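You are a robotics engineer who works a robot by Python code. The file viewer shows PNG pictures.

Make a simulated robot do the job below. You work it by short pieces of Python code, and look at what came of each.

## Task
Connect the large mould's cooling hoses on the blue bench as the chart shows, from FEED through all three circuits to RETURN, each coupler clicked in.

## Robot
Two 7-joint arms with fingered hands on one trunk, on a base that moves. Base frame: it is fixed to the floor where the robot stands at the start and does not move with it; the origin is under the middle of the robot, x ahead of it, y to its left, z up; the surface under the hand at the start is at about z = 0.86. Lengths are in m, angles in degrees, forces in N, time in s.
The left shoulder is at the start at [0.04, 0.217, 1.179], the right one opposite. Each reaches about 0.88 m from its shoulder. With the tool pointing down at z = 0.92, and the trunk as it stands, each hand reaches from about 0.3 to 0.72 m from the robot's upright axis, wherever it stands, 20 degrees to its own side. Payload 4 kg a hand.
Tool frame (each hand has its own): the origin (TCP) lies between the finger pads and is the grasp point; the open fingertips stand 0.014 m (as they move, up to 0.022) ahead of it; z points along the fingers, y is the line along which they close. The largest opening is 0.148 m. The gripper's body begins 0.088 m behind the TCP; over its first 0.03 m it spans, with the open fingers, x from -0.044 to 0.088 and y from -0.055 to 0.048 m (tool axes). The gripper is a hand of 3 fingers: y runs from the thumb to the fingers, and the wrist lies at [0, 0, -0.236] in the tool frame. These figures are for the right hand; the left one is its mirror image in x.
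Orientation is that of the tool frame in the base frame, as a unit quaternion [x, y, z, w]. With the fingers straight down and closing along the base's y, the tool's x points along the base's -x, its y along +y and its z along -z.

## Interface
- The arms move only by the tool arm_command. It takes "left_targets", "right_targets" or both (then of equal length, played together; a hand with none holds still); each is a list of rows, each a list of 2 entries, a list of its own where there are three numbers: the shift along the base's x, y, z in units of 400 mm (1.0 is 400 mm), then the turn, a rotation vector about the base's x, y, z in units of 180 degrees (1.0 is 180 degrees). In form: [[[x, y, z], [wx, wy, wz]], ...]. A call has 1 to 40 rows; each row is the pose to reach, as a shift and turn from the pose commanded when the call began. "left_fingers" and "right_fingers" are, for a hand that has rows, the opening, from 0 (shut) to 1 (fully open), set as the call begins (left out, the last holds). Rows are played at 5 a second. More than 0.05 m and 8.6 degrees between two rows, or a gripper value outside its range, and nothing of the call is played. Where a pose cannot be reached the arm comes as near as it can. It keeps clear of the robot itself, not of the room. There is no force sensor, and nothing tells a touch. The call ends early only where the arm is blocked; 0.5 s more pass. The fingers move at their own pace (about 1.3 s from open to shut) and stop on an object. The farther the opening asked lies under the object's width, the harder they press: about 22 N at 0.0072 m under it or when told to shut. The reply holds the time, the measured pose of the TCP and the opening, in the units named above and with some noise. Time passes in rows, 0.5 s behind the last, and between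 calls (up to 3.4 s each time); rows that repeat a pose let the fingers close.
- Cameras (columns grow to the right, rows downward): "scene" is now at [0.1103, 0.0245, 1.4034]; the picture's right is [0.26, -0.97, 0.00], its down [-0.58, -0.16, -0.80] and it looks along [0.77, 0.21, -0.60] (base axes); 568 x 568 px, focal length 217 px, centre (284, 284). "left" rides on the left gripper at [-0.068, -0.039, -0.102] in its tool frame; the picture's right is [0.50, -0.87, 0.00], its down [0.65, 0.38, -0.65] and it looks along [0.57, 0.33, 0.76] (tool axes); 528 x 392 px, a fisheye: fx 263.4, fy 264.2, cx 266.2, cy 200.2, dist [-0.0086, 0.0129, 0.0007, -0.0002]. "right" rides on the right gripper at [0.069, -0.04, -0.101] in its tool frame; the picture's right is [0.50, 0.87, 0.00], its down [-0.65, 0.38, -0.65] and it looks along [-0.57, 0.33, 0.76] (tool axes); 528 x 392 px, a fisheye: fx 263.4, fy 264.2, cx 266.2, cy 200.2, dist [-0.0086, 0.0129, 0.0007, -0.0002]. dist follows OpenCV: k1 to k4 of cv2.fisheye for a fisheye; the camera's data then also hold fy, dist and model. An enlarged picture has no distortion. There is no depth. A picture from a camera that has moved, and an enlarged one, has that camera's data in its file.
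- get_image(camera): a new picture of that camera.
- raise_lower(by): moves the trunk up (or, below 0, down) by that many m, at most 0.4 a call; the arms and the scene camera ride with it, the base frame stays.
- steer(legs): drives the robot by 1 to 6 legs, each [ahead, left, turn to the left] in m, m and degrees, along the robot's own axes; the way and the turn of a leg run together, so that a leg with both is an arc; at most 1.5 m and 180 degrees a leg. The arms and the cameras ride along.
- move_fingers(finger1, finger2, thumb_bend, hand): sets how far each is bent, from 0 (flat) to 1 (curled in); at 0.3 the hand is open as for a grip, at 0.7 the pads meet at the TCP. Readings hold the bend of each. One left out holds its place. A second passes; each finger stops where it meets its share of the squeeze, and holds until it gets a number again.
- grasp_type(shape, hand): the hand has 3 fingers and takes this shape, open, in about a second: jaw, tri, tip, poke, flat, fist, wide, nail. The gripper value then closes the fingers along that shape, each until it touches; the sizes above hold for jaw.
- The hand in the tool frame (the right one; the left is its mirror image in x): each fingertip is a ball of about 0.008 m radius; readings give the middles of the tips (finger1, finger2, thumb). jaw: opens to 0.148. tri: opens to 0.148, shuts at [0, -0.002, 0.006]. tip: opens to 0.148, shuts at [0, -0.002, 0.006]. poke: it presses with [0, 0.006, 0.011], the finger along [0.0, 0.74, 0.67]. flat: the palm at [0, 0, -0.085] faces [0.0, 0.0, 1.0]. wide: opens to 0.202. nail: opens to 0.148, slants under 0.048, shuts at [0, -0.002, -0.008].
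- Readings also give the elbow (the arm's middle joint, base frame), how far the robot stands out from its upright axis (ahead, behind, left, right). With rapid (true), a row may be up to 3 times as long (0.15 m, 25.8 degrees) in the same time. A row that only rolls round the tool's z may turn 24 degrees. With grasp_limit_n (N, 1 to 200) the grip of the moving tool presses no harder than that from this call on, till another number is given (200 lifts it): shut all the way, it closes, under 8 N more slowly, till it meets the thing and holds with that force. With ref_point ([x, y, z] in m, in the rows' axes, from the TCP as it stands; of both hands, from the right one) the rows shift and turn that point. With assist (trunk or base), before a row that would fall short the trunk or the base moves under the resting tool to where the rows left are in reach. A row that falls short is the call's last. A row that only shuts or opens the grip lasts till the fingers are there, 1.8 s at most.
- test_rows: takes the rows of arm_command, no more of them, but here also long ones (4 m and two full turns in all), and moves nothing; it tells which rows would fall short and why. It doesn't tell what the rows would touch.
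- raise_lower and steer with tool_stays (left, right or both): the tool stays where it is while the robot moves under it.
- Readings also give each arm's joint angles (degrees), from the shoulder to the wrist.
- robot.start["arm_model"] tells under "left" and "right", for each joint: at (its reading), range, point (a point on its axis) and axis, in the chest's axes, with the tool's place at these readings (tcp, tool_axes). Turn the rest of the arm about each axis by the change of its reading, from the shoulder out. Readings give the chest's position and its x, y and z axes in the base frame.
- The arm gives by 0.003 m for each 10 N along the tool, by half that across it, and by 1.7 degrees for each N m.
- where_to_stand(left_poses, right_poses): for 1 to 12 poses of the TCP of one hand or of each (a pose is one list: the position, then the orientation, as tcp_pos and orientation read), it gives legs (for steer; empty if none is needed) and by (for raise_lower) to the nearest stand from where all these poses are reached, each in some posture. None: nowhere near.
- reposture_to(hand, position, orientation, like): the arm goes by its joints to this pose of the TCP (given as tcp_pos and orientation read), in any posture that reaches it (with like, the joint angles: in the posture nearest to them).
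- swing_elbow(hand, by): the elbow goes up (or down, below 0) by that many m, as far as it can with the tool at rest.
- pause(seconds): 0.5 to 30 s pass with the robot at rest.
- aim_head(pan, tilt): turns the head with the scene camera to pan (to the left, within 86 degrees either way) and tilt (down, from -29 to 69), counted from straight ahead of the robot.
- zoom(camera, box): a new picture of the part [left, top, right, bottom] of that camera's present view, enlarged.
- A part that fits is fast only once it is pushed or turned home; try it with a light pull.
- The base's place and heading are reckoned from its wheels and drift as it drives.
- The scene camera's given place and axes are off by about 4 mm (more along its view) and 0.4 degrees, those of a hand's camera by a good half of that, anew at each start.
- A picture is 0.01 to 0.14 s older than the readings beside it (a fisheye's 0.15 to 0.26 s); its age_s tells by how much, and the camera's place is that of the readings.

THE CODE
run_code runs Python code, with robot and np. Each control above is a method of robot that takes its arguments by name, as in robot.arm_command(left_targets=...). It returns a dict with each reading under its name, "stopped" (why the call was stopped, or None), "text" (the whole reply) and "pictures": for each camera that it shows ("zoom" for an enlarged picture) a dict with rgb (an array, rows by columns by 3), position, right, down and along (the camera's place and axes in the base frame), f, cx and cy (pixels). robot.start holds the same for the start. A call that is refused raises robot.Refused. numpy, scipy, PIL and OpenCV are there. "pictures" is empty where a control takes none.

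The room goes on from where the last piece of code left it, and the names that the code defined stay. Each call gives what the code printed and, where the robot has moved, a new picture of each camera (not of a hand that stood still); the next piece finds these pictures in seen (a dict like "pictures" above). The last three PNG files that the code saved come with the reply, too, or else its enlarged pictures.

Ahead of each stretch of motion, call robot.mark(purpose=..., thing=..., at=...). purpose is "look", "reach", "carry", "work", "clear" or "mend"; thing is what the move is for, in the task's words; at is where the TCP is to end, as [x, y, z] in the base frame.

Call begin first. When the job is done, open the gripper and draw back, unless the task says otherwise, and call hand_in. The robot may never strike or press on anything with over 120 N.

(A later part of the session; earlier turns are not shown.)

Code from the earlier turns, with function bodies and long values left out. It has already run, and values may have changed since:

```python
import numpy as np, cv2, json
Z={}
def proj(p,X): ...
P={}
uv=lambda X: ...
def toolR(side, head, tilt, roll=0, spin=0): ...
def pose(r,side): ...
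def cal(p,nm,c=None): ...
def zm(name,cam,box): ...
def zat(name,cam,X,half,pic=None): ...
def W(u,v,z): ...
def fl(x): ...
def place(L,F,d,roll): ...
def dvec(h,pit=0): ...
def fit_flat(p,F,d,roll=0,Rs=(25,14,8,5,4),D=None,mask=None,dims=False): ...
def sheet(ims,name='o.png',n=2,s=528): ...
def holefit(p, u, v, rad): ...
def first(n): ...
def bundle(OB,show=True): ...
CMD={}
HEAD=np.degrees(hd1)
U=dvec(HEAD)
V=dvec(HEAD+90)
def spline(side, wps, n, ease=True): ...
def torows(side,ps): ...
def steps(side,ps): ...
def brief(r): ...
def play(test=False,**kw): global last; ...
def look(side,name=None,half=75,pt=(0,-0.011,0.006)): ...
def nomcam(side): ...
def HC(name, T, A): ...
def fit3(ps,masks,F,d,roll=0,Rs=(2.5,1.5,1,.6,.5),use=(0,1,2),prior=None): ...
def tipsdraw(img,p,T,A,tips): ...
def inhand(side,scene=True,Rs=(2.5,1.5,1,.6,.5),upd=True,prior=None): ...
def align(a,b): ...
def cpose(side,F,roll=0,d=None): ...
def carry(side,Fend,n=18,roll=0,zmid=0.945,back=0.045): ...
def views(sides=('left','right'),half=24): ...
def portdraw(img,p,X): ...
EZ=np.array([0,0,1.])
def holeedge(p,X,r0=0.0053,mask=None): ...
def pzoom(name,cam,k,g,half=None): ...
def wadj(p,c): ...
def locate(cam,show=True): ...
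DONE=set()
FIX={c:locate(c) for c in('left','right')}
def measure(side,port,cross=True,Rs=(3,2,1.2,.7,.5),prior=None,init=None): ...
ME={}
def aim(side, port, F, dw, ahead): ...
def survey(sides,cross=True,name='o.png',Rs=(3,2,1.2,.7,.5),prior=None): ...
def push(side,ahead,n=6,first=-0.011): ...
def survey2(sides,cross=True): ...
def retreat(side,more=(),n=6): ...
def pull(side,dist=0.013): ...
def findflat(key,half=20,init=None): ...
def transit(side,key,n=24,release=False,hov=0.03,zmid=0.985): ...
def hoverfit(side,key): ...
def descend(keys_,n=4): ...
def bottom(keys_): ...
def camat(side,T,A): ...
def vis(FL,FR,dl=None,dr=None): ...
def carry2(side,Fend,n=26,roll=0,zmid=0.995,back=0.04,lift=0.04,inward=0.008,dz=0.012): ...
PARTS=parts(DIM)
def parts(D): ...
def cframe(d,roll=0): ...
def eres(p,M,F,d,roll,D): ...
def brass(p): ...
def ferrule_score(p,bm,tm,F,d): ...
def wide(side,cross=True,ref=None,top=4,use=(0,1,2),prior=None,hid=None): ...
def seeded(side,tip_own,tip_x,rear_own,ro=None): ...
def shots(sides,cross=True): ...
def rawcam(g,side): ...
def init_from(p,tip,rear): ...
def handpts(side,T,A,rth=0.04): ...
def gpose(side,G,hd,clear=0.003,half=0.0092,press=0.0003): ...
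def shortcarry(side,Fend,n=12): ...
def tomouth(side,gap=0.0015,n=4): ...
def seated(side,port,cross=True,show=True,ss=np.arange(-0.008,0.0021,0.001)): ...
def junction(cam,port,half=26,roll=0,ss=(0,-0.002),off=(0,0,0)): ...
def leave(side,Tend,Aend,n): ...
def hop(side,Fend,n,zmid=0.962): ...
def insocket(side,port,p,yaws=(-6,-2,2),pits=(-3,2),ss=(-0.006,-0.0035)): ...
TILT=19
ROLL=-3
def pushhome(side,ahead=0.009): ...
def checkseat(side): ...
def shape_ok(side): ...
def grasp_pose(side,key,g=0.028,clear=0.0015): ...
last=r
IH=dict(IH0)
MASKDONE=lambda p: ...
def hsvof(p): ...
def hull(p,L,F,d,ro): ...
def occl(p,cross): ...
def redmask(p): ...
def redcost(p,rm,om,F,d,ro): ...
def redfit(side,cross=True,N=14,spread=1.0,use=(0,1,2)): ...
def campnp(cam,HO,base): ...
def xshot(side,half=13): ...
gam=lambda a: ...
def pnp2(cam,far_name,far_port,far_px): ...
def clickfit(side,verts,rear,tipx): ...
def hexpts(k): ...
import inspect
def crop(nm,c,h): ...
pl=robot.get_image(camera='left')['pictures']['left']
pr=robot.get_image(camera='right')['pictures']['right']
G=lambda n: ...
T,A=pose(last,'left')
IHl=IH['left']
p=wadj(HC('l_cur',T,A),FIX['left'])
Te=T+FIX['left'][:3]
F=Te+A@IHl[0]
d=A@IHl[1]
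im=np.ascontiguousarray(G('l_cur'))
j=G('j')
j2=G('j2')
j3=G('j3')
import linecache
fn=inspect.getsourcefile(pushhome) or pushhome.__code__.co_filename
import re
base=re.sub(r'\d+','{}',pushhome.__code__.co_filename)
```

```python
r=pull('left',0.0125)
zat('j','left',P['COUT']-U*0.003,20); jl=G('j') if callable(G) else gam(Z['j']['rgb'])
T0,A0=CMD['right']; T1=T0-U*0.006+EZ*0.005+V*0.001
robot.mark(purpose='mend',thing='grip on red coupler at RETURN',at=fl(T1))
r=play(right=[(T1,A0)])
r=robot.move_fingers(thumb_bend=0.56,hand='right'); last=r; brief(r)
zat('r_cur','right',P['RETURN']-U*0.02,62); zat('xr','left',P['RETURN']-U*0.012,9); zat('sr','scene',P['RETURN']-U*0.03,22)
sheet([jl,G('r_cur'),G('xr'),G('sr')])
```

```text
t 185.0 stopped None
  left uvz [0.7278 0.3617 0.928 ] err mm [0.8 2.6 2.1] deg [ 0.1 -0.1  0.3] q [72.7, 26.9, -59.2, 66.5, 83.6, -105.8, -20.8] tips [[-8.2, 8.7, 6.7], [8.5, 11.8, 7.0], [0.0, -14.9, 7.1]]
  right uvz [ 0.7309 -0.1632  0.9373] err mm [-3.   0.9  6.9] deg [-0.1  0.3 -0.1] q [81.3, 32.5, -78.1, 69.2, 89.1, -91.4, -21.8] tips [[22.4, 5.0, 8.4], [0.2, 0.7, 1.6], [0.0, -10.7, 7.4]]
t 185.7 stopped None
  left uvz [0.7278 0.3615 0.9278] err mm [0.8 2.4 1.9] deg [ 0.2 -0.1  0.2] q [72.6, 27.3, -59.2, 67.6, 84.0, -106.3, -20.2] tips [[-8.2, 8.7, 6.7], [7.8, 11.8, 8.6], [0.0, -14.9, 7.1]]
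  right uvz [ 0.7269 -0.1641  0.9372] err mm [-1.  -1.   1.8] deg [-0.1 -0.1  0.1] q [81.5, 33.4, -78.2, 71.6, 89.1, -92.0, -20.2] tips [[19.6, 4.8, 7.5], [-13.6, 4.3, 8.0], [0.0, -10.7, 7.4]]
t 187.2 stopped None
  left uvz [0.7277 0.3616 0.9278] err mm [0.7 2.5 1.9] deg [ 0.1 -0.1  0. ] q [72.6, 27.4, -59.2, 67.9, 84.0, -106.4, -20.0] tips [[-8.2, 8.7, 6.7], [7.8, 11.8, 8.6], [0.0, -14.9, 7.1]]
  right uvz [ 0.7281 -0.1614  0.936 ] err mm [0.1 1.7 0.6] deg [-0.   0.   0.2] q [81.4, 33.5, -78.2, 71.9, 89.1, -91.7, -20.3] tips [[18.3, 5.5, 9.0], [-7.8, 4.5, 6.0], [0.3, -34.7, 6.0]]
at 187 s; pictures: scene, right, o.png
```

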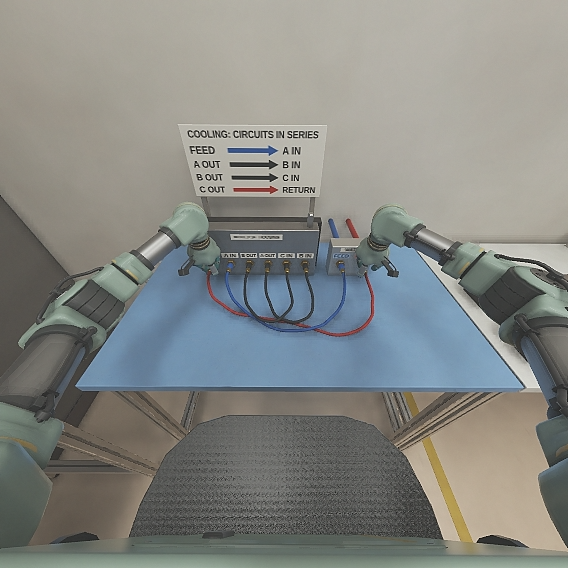

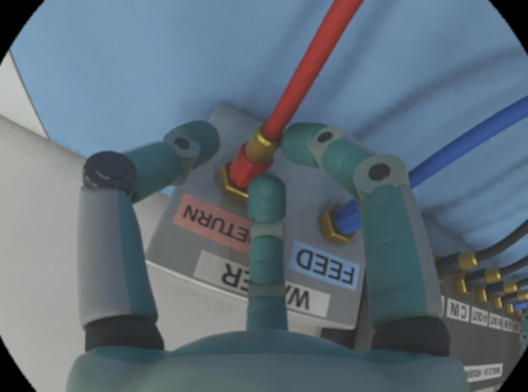

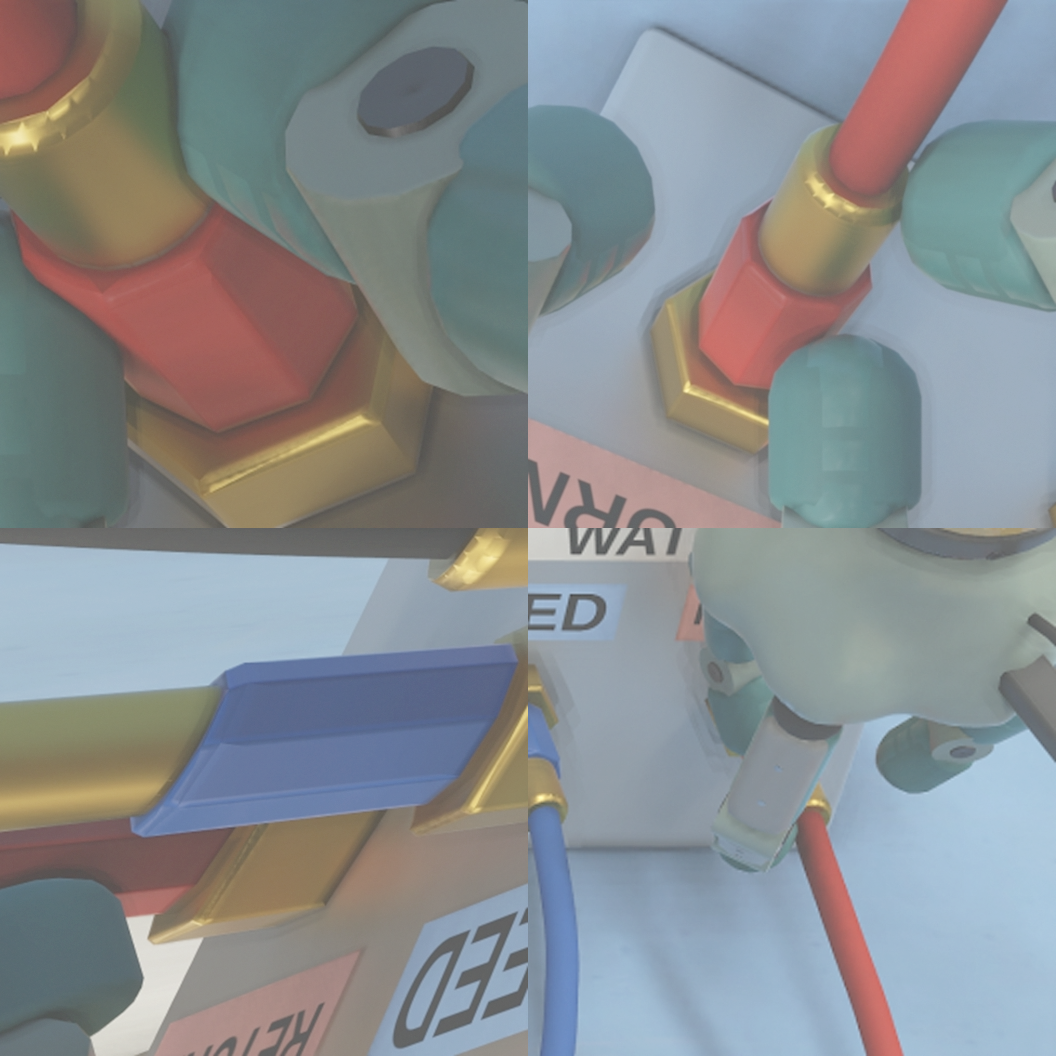

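```python
DONE.add('COUT')
T,A=pose(last,'right'); p=wadj(HC('r_cur',T,A),FIX['right'])
im=insocket('right','RETURN',p,yaws=(-2,1),pits=(0,),ss=(-0.002,0.0))
F,dw=ME['right']; Te=T+FIX['right'][:3]; T0,A0=CMD['right']; off=Te-T0
Gp=F-dw*0.030+EZ*0.0015; T1=Gp-A0@np.array([0,-0.0112,0.006])-off
print('true-cmd',uv(off)*1000,'move',uv(T1-T0)*1000, 'tilt',np.degrees(np.arcsin(A0[:,2]@U)))
zat('j','right',P['RETURN']-U*0.003,20)
sheet([im,G('j')])
```

```text
117 F-port [ 0.9  0.8 -2.2] yaw,pitch [2.  1.4] tool [-20.   -3.6  30.9] [-0.911  0.108  0.399]
true-cmd [-0.1053  3.662   0.5817] move [ -0.7835   3.7105 -13.5318] tilt 25.083630327241412
at 187 s; pictures: o.png
```

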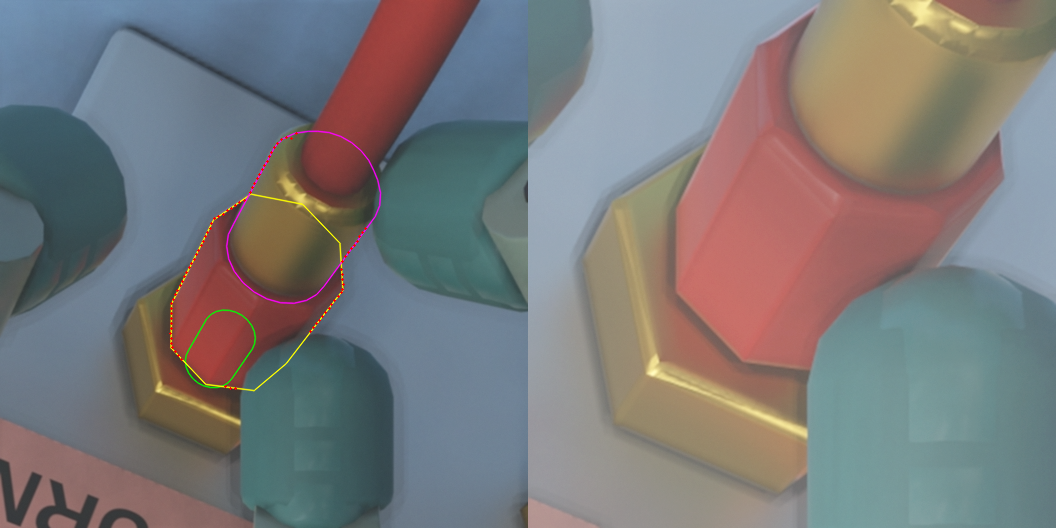

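```python
T0,A0=CMD['right']; T1=T0+W(-0.0015,0.004,-0.012)
robot.mark(purpose='mend',thing='grip on red coupler at RETURN',at=fl(T1))
r=play(right=spline('right',[(T0+W(-0.0005,0.006,-0.004),A0,.45),(T1,A0,1.)],4))
zat('r_cur','right',P['RETURN']-U*0.02,62); a=G('r_cur')
t=np.array(last['right_fingertips']); print(t)
zat('xr','left',P['RETURN']-U*0.025,14)
sheet([a,G('xr')])
```

```text
t 188.6 stopped None
  left uvz [0.7277 0.3616 0.9278] err mm [0.7 2.5 1.9] deg [ 0.1 -0.1  0. ] q [72.6, 27.4, -59.2, 67.9, 84.0, -106.4, -20.0] tips [[-8.2, 8.7, 6.7], [7.8, 11.8, 8.6], [0.0, -14.9, 7.1]]
  right uvz [ 0.7263 -0.1583  0.9247] err mm [-0.2  0.8  1.3] deg [-0.   0.   0.2] q [80.2, 33.4, -78.3, 72.4, 87.8, -90.7, -19.9] tips [[19.0, 5.2, 9.3], [-9.3, 6.3, 5.8], [0.1, -34.3, 6.5]]
[[ 0.019   0.0052  0.0093]
 [-0.0093  0.0063  0.0058]
 [ 0.0001 -0.0343  0.0065]]
at 189 s; pictures: scene, right, o.png
```

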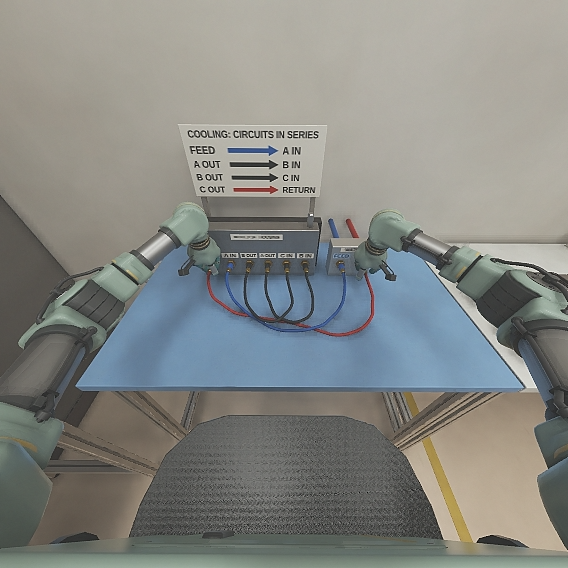

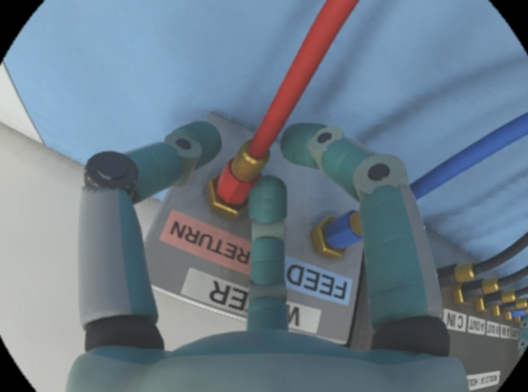

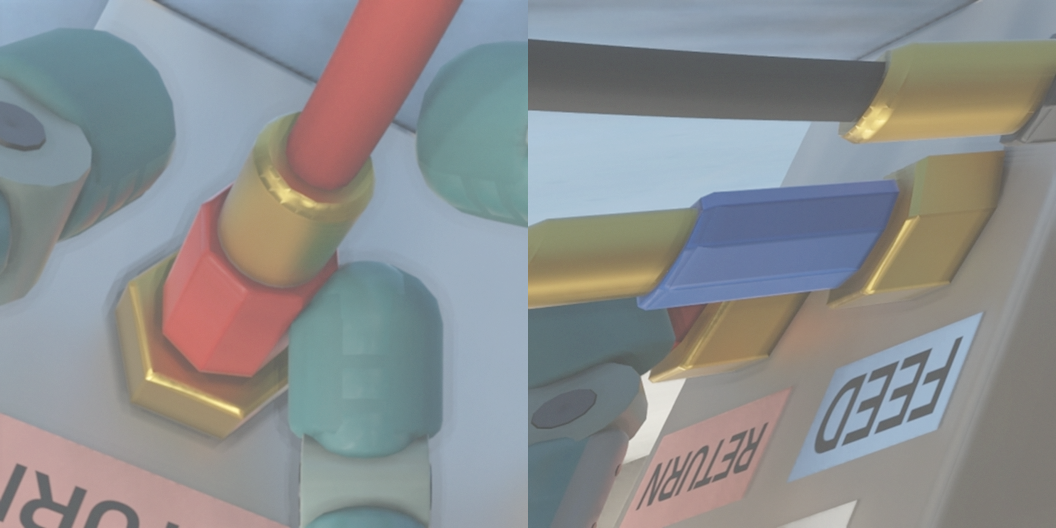

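```python
robot.mark(purpose='work',thing='red coupler in RETURN, grip for the light pull',at=fl(CMD['right'][0]))
r=robot.move_fingers(finger1=0.69,finger2=0.69,thumb_bend=0.72,hand='right'); last=r; brief(r)
zat('j','right',P['RETURN']-U*0.012,34); a=G('j')
(Tr,Ar),(Tl,Al)=CMD['right'],CMD['left']
robot.mark(purpose='work',thing='red couplers in RETURN and C OUT, light pull',at=fl(Tr-U*0.0055))
r=play(right=[(Tr-U*0.0055*s,Ar) for s in(.5,1,1)],left=[(Tl-U*0.002*s,Al) for s in(.5,1,1)])
zat('j','right',P['RETURN']-U*0.012,34); b=G('j'); zat('xr','left',P['RETURN']-U*0.012,9); zat('j','left',P['COUT']-U*0.003,20)
sheet([a,b,G('xr'),G('j')])
```

```text
t 189.9 stopped None
  left uvz [0.7277 0.3615 0.9278] err mm [0.7 2.4 1.9] deg [ 0.1 -0.1  0. ] q [72.6, 27.4, -59.2, 67.8, 84.0, -106.3, -20.0] tips [[-8.2, 8.7, 6.7], [7.8, 11.8, 8.6], [0.0, -14.9, 7.1]]
  right uvz [ 0.726  -0.1611  0.9246] err mm [-0.4 -2.   1.2] deg [-0.  -0.2  0.1] q [80.2, 33.6, -78.4, 72.5, 87.7, -90.7, -19.9] tips [[8.8, 5.7, 5.5], [-8.7, 7.9, 6.9], [0.1, -19.5, 8.8]]
t 190.7 stopped None
  left uvz [0.7284 0.362  0.9262] err mm [3.5 2.9 0.3] deg [-0.1 -0.1 -0.1] q [72.6, 27.8, -59.2, 68.6, 84.3, -106.6, -19.6] tips [[-8.2, 8.7, 6.7], [7.8, 11.8, 8.6], [0.0, -14.9, 7.1]]
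  right uvz [ 0.725  -0.1621  0.9257] err mm [ 4.1 -2.9  2.3] deg [-0.1 -0.5  0.3] q [81.2, 34.4, -80.2, 73.9, 88.0, -89.7, -19.1] tips [[8.8, 5.7, 5.5], [-8.7, 7.9, 6.9], [0.1, -19.5, 8.8]]
at 191 s; pictures: scene, right, o.png
```

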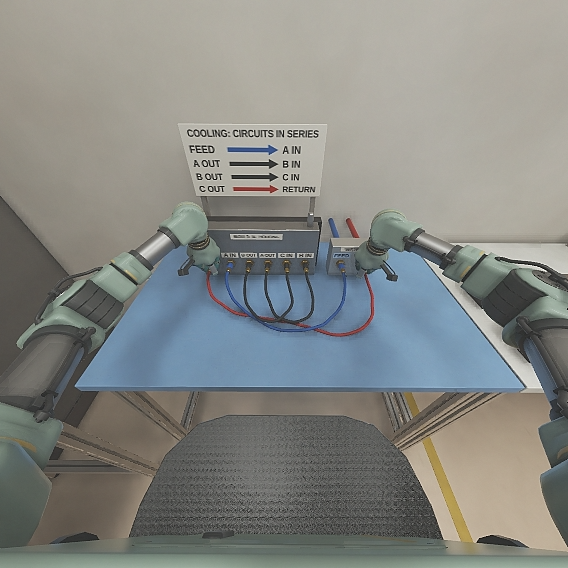

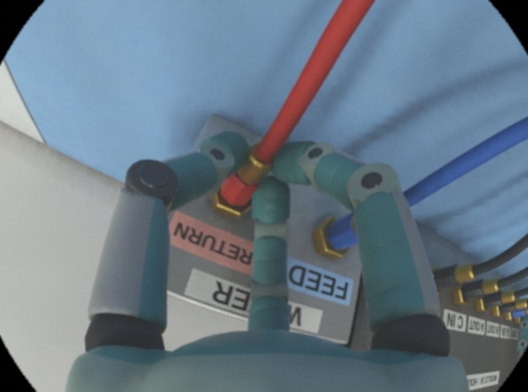

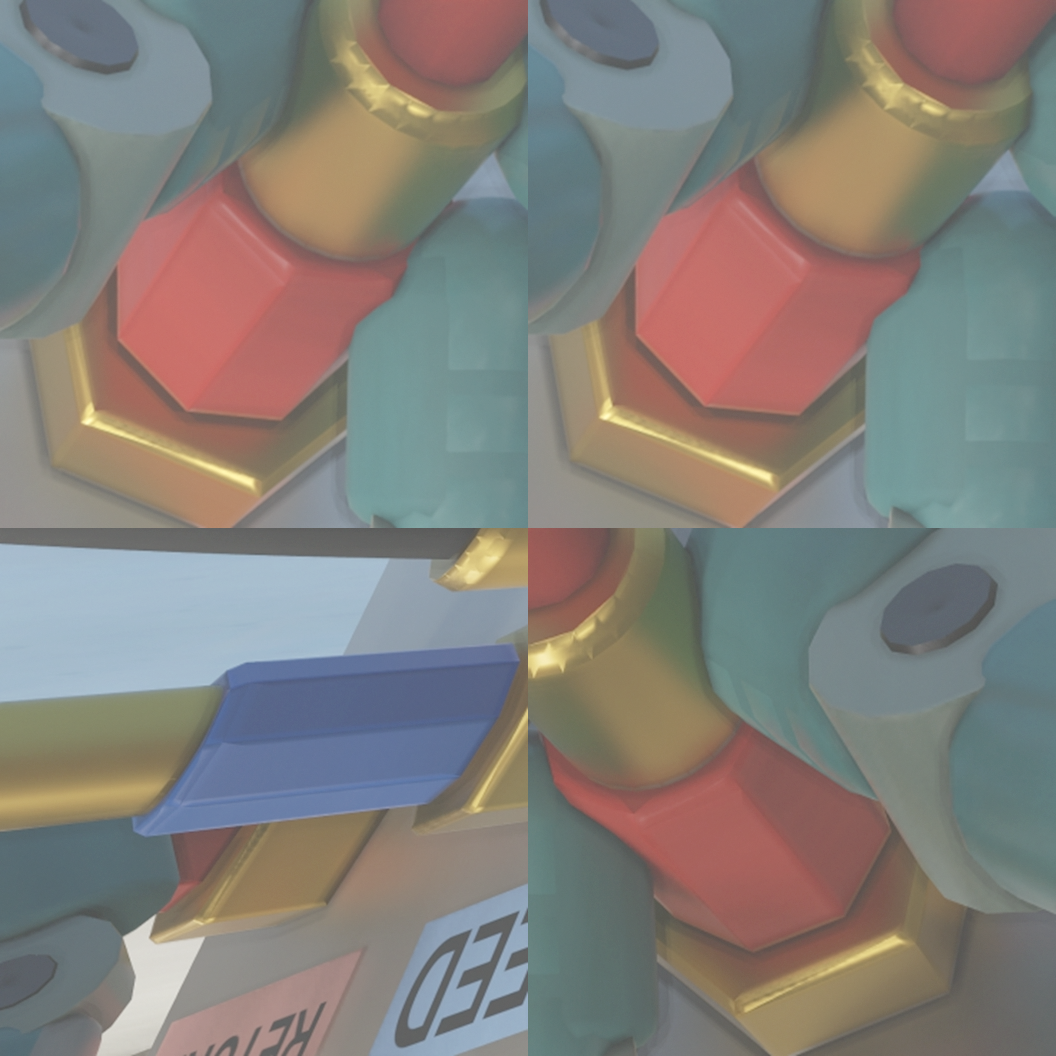

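```python
DONE.add('RETURN')
E1={s:(CMD[s][0]+W(-0.10,0,0.085),CMD[s][1]) for s in('left','right')}
pa={s:leave(s,*E1[s],8) for s in E1}
E2={s:E1[s][0]+W(-0.10,0.02 if s=='left' else -0.02,0.05) for s in E1}
pb={s:[(E1[s][0]+(E2[s]-E1[s][0])*k,E1[s][1]) for k in(.25,.5,.72,.88,.97,1.)] for s in E1}
t=play(test=True,**{s:pa[s]+pb[s] for s in pa})
if 'every row is in reach' in t['text']:
    robot.mark(purpose='clear',thing='red couplers in C OUT and RETURN',at=fl(E2['right']))
    r=robot.move_fingers(thumb_bend=0.55,hand='left')
    r=robot.move_fingers(thumb_bend=0.55,hand='right'); last=r; brief(r)
    r=play(**pa)
    if not r['stopped']:
        r=play(left_fingers=1.0,right_fingers=1.0,**pb)
```

```text
{'left': (np.float64(0.03398089996690046), np.float64(0.0)), 'right': (np.float64(0.03402597743318015), np.float64(0.0))}
every row is in reach
left fingertips at the last pose, as now bent (base frame): [[0.454, 0.45, 1.051], [0.47, 0.45, 1.056], [0.456, 0.475, 1.055]]
right fingertips at the last pose, as now bent (base frame): [[0.537, -0.088, 1.05], [0.554, -0.084, 1.056], [0.549, -0.112, 1.051]]
t 193.5 stopped None
  left uvz [0.7238 0.3558 0.9258] err mm [-1.2 -3.2 -0.1] deg [-0.2  0.2 -0.3] q [72.4, 27.6, -59.2, 68.6, 84.7, -106.6, -19.7] tips [[-7.8, 4.7, 5.4], [8.6, 4.9, 6.6], [0.2, -37.8, 7.4]]
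  right uvz [ 0.72   -0.1601  0.9232] err mm [-1.  -1.  -0.2] deg [ 0.1 -0.1  0.1] q [81.1, 34.3, -80.3, 74.0, 88.6, -90.0, -18.9] tips [[9.0, 4.9, 6.5], [-14.6, 8.0, 7.3], [-0.1, -41.6, 8.6]]
t 195.7 stopped None
  left uvz [0.624  0.3602 1.0111] err mm [-1.   1.1  0.2] deg [ 0.1  0.2 -0.1] q [80.2, 40.7, -64.6, 98.6, 107.6, -124.6, 8.1] tips [[-7.8, 4.7, 5.4], [7.3, 4.9, 6.2], [0.1, -36.1, 6.4]]
  right uvz [ 0.6207 -0.1606  1.0083] err mm [-0.2 -1.5 -0.1] deg [0.1 0.1 0.1] q [91.0, 46.5, -82.9, 102.7, 102.0, -105.0, 2.3] tips [[9.0, 4.9, 6.5], [-8.2, 3.9, 6.2], [0.2, -35.9, 6.0]]
t 197.3 stopped None
  left uvz [0.5249 0.3803 1.0616] err mm [-0.   1.2  0.7] deg [ 0.1  0.1 -0.1] q [91.8, 52.8, -71.1, 119.5, 124.2, -128.2, 23.1] tips [[-70.7, 41.5, 5.8], [70.8, 40.4, 6.9], [0.3, -81.9, 5.0]]
  right uvz [ 0.5214 -0.1799  1.0582] err mm [ 0.4 -0.8 -0.2] deg [0.1 0.  0.1] q [101.7, 57.2, -85.3, 123.0, 115.2, -112.6, 15.1] tips [[71.3, 40.9, 6.1], [-70.5, 41.1, 6.1], [0.4, -82.4, 5.4]]
at 197 s; pictures: scene, right, left
```

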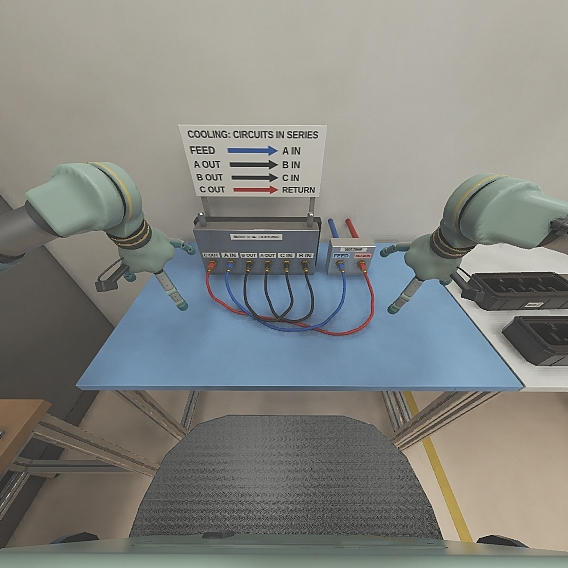

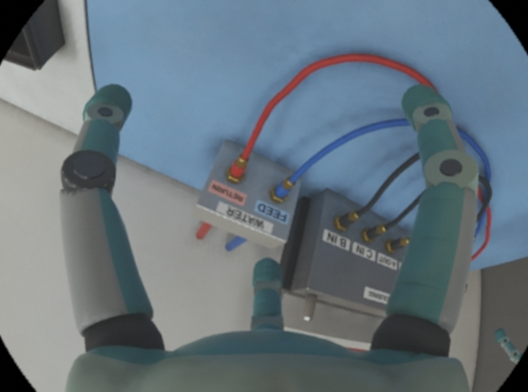

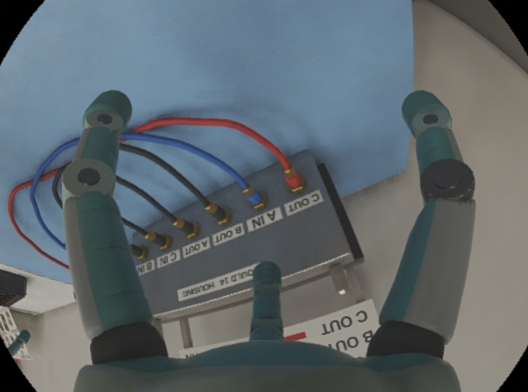

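```python
zm('all','scene',[175,120,395,340]); zm('mid','scene',[225,245,335,355])
zm('m1','scene',[200,232,265,297]); zm('m2','scene',[255,232,320,297])
sheet([G('all'),G('mid'),G('m1'),G('m2')],'o.png')
ims=[]
for k,cam in(('COUT','left'),('AIN','left'),('BOUT','left'),('AOUT','left'),('CIN','right'),('BIN','right'),('FEED','right'),('RETURN','right')):
    zat('q',cam,P[k]-U*0.008,17); im=np.ascontiguousarray(G('q')); cv2.putText(im,k,(10,40),0,1.2,(255,255,255),2); ims.append(im)
sheet(ims,'o2.png',n=4,s=360)
```

```text
at 197 s; pictures: o.png, o2.png
```

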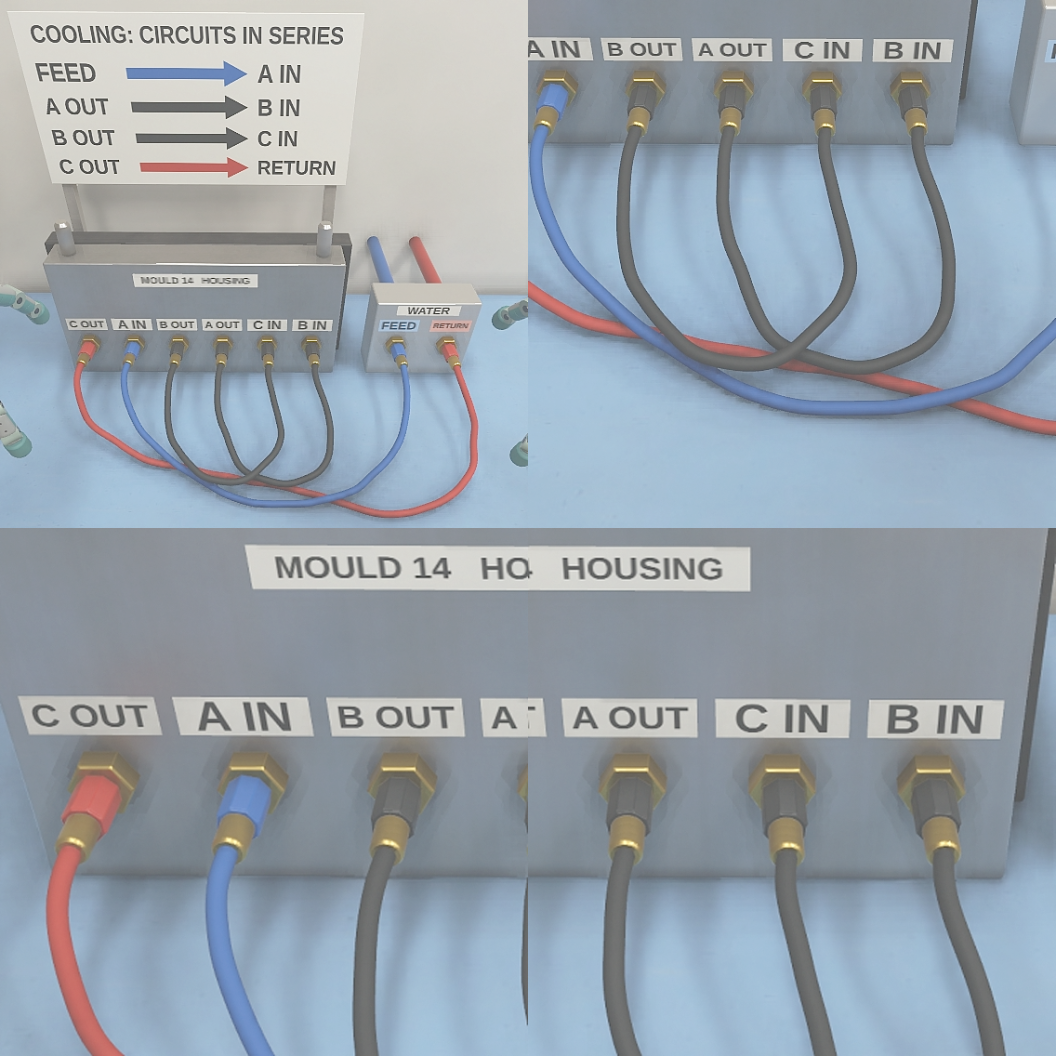

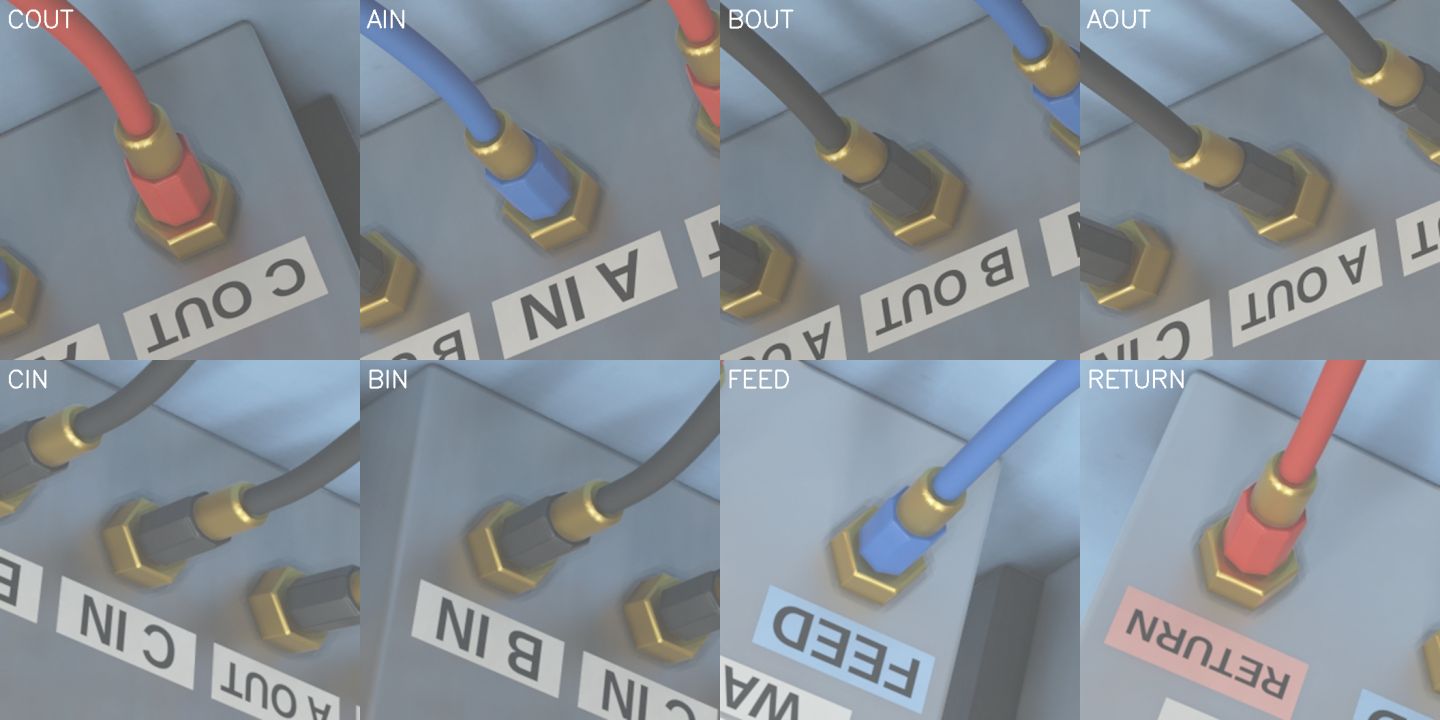

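Request:
hand_in()

```text
Handed in.
```

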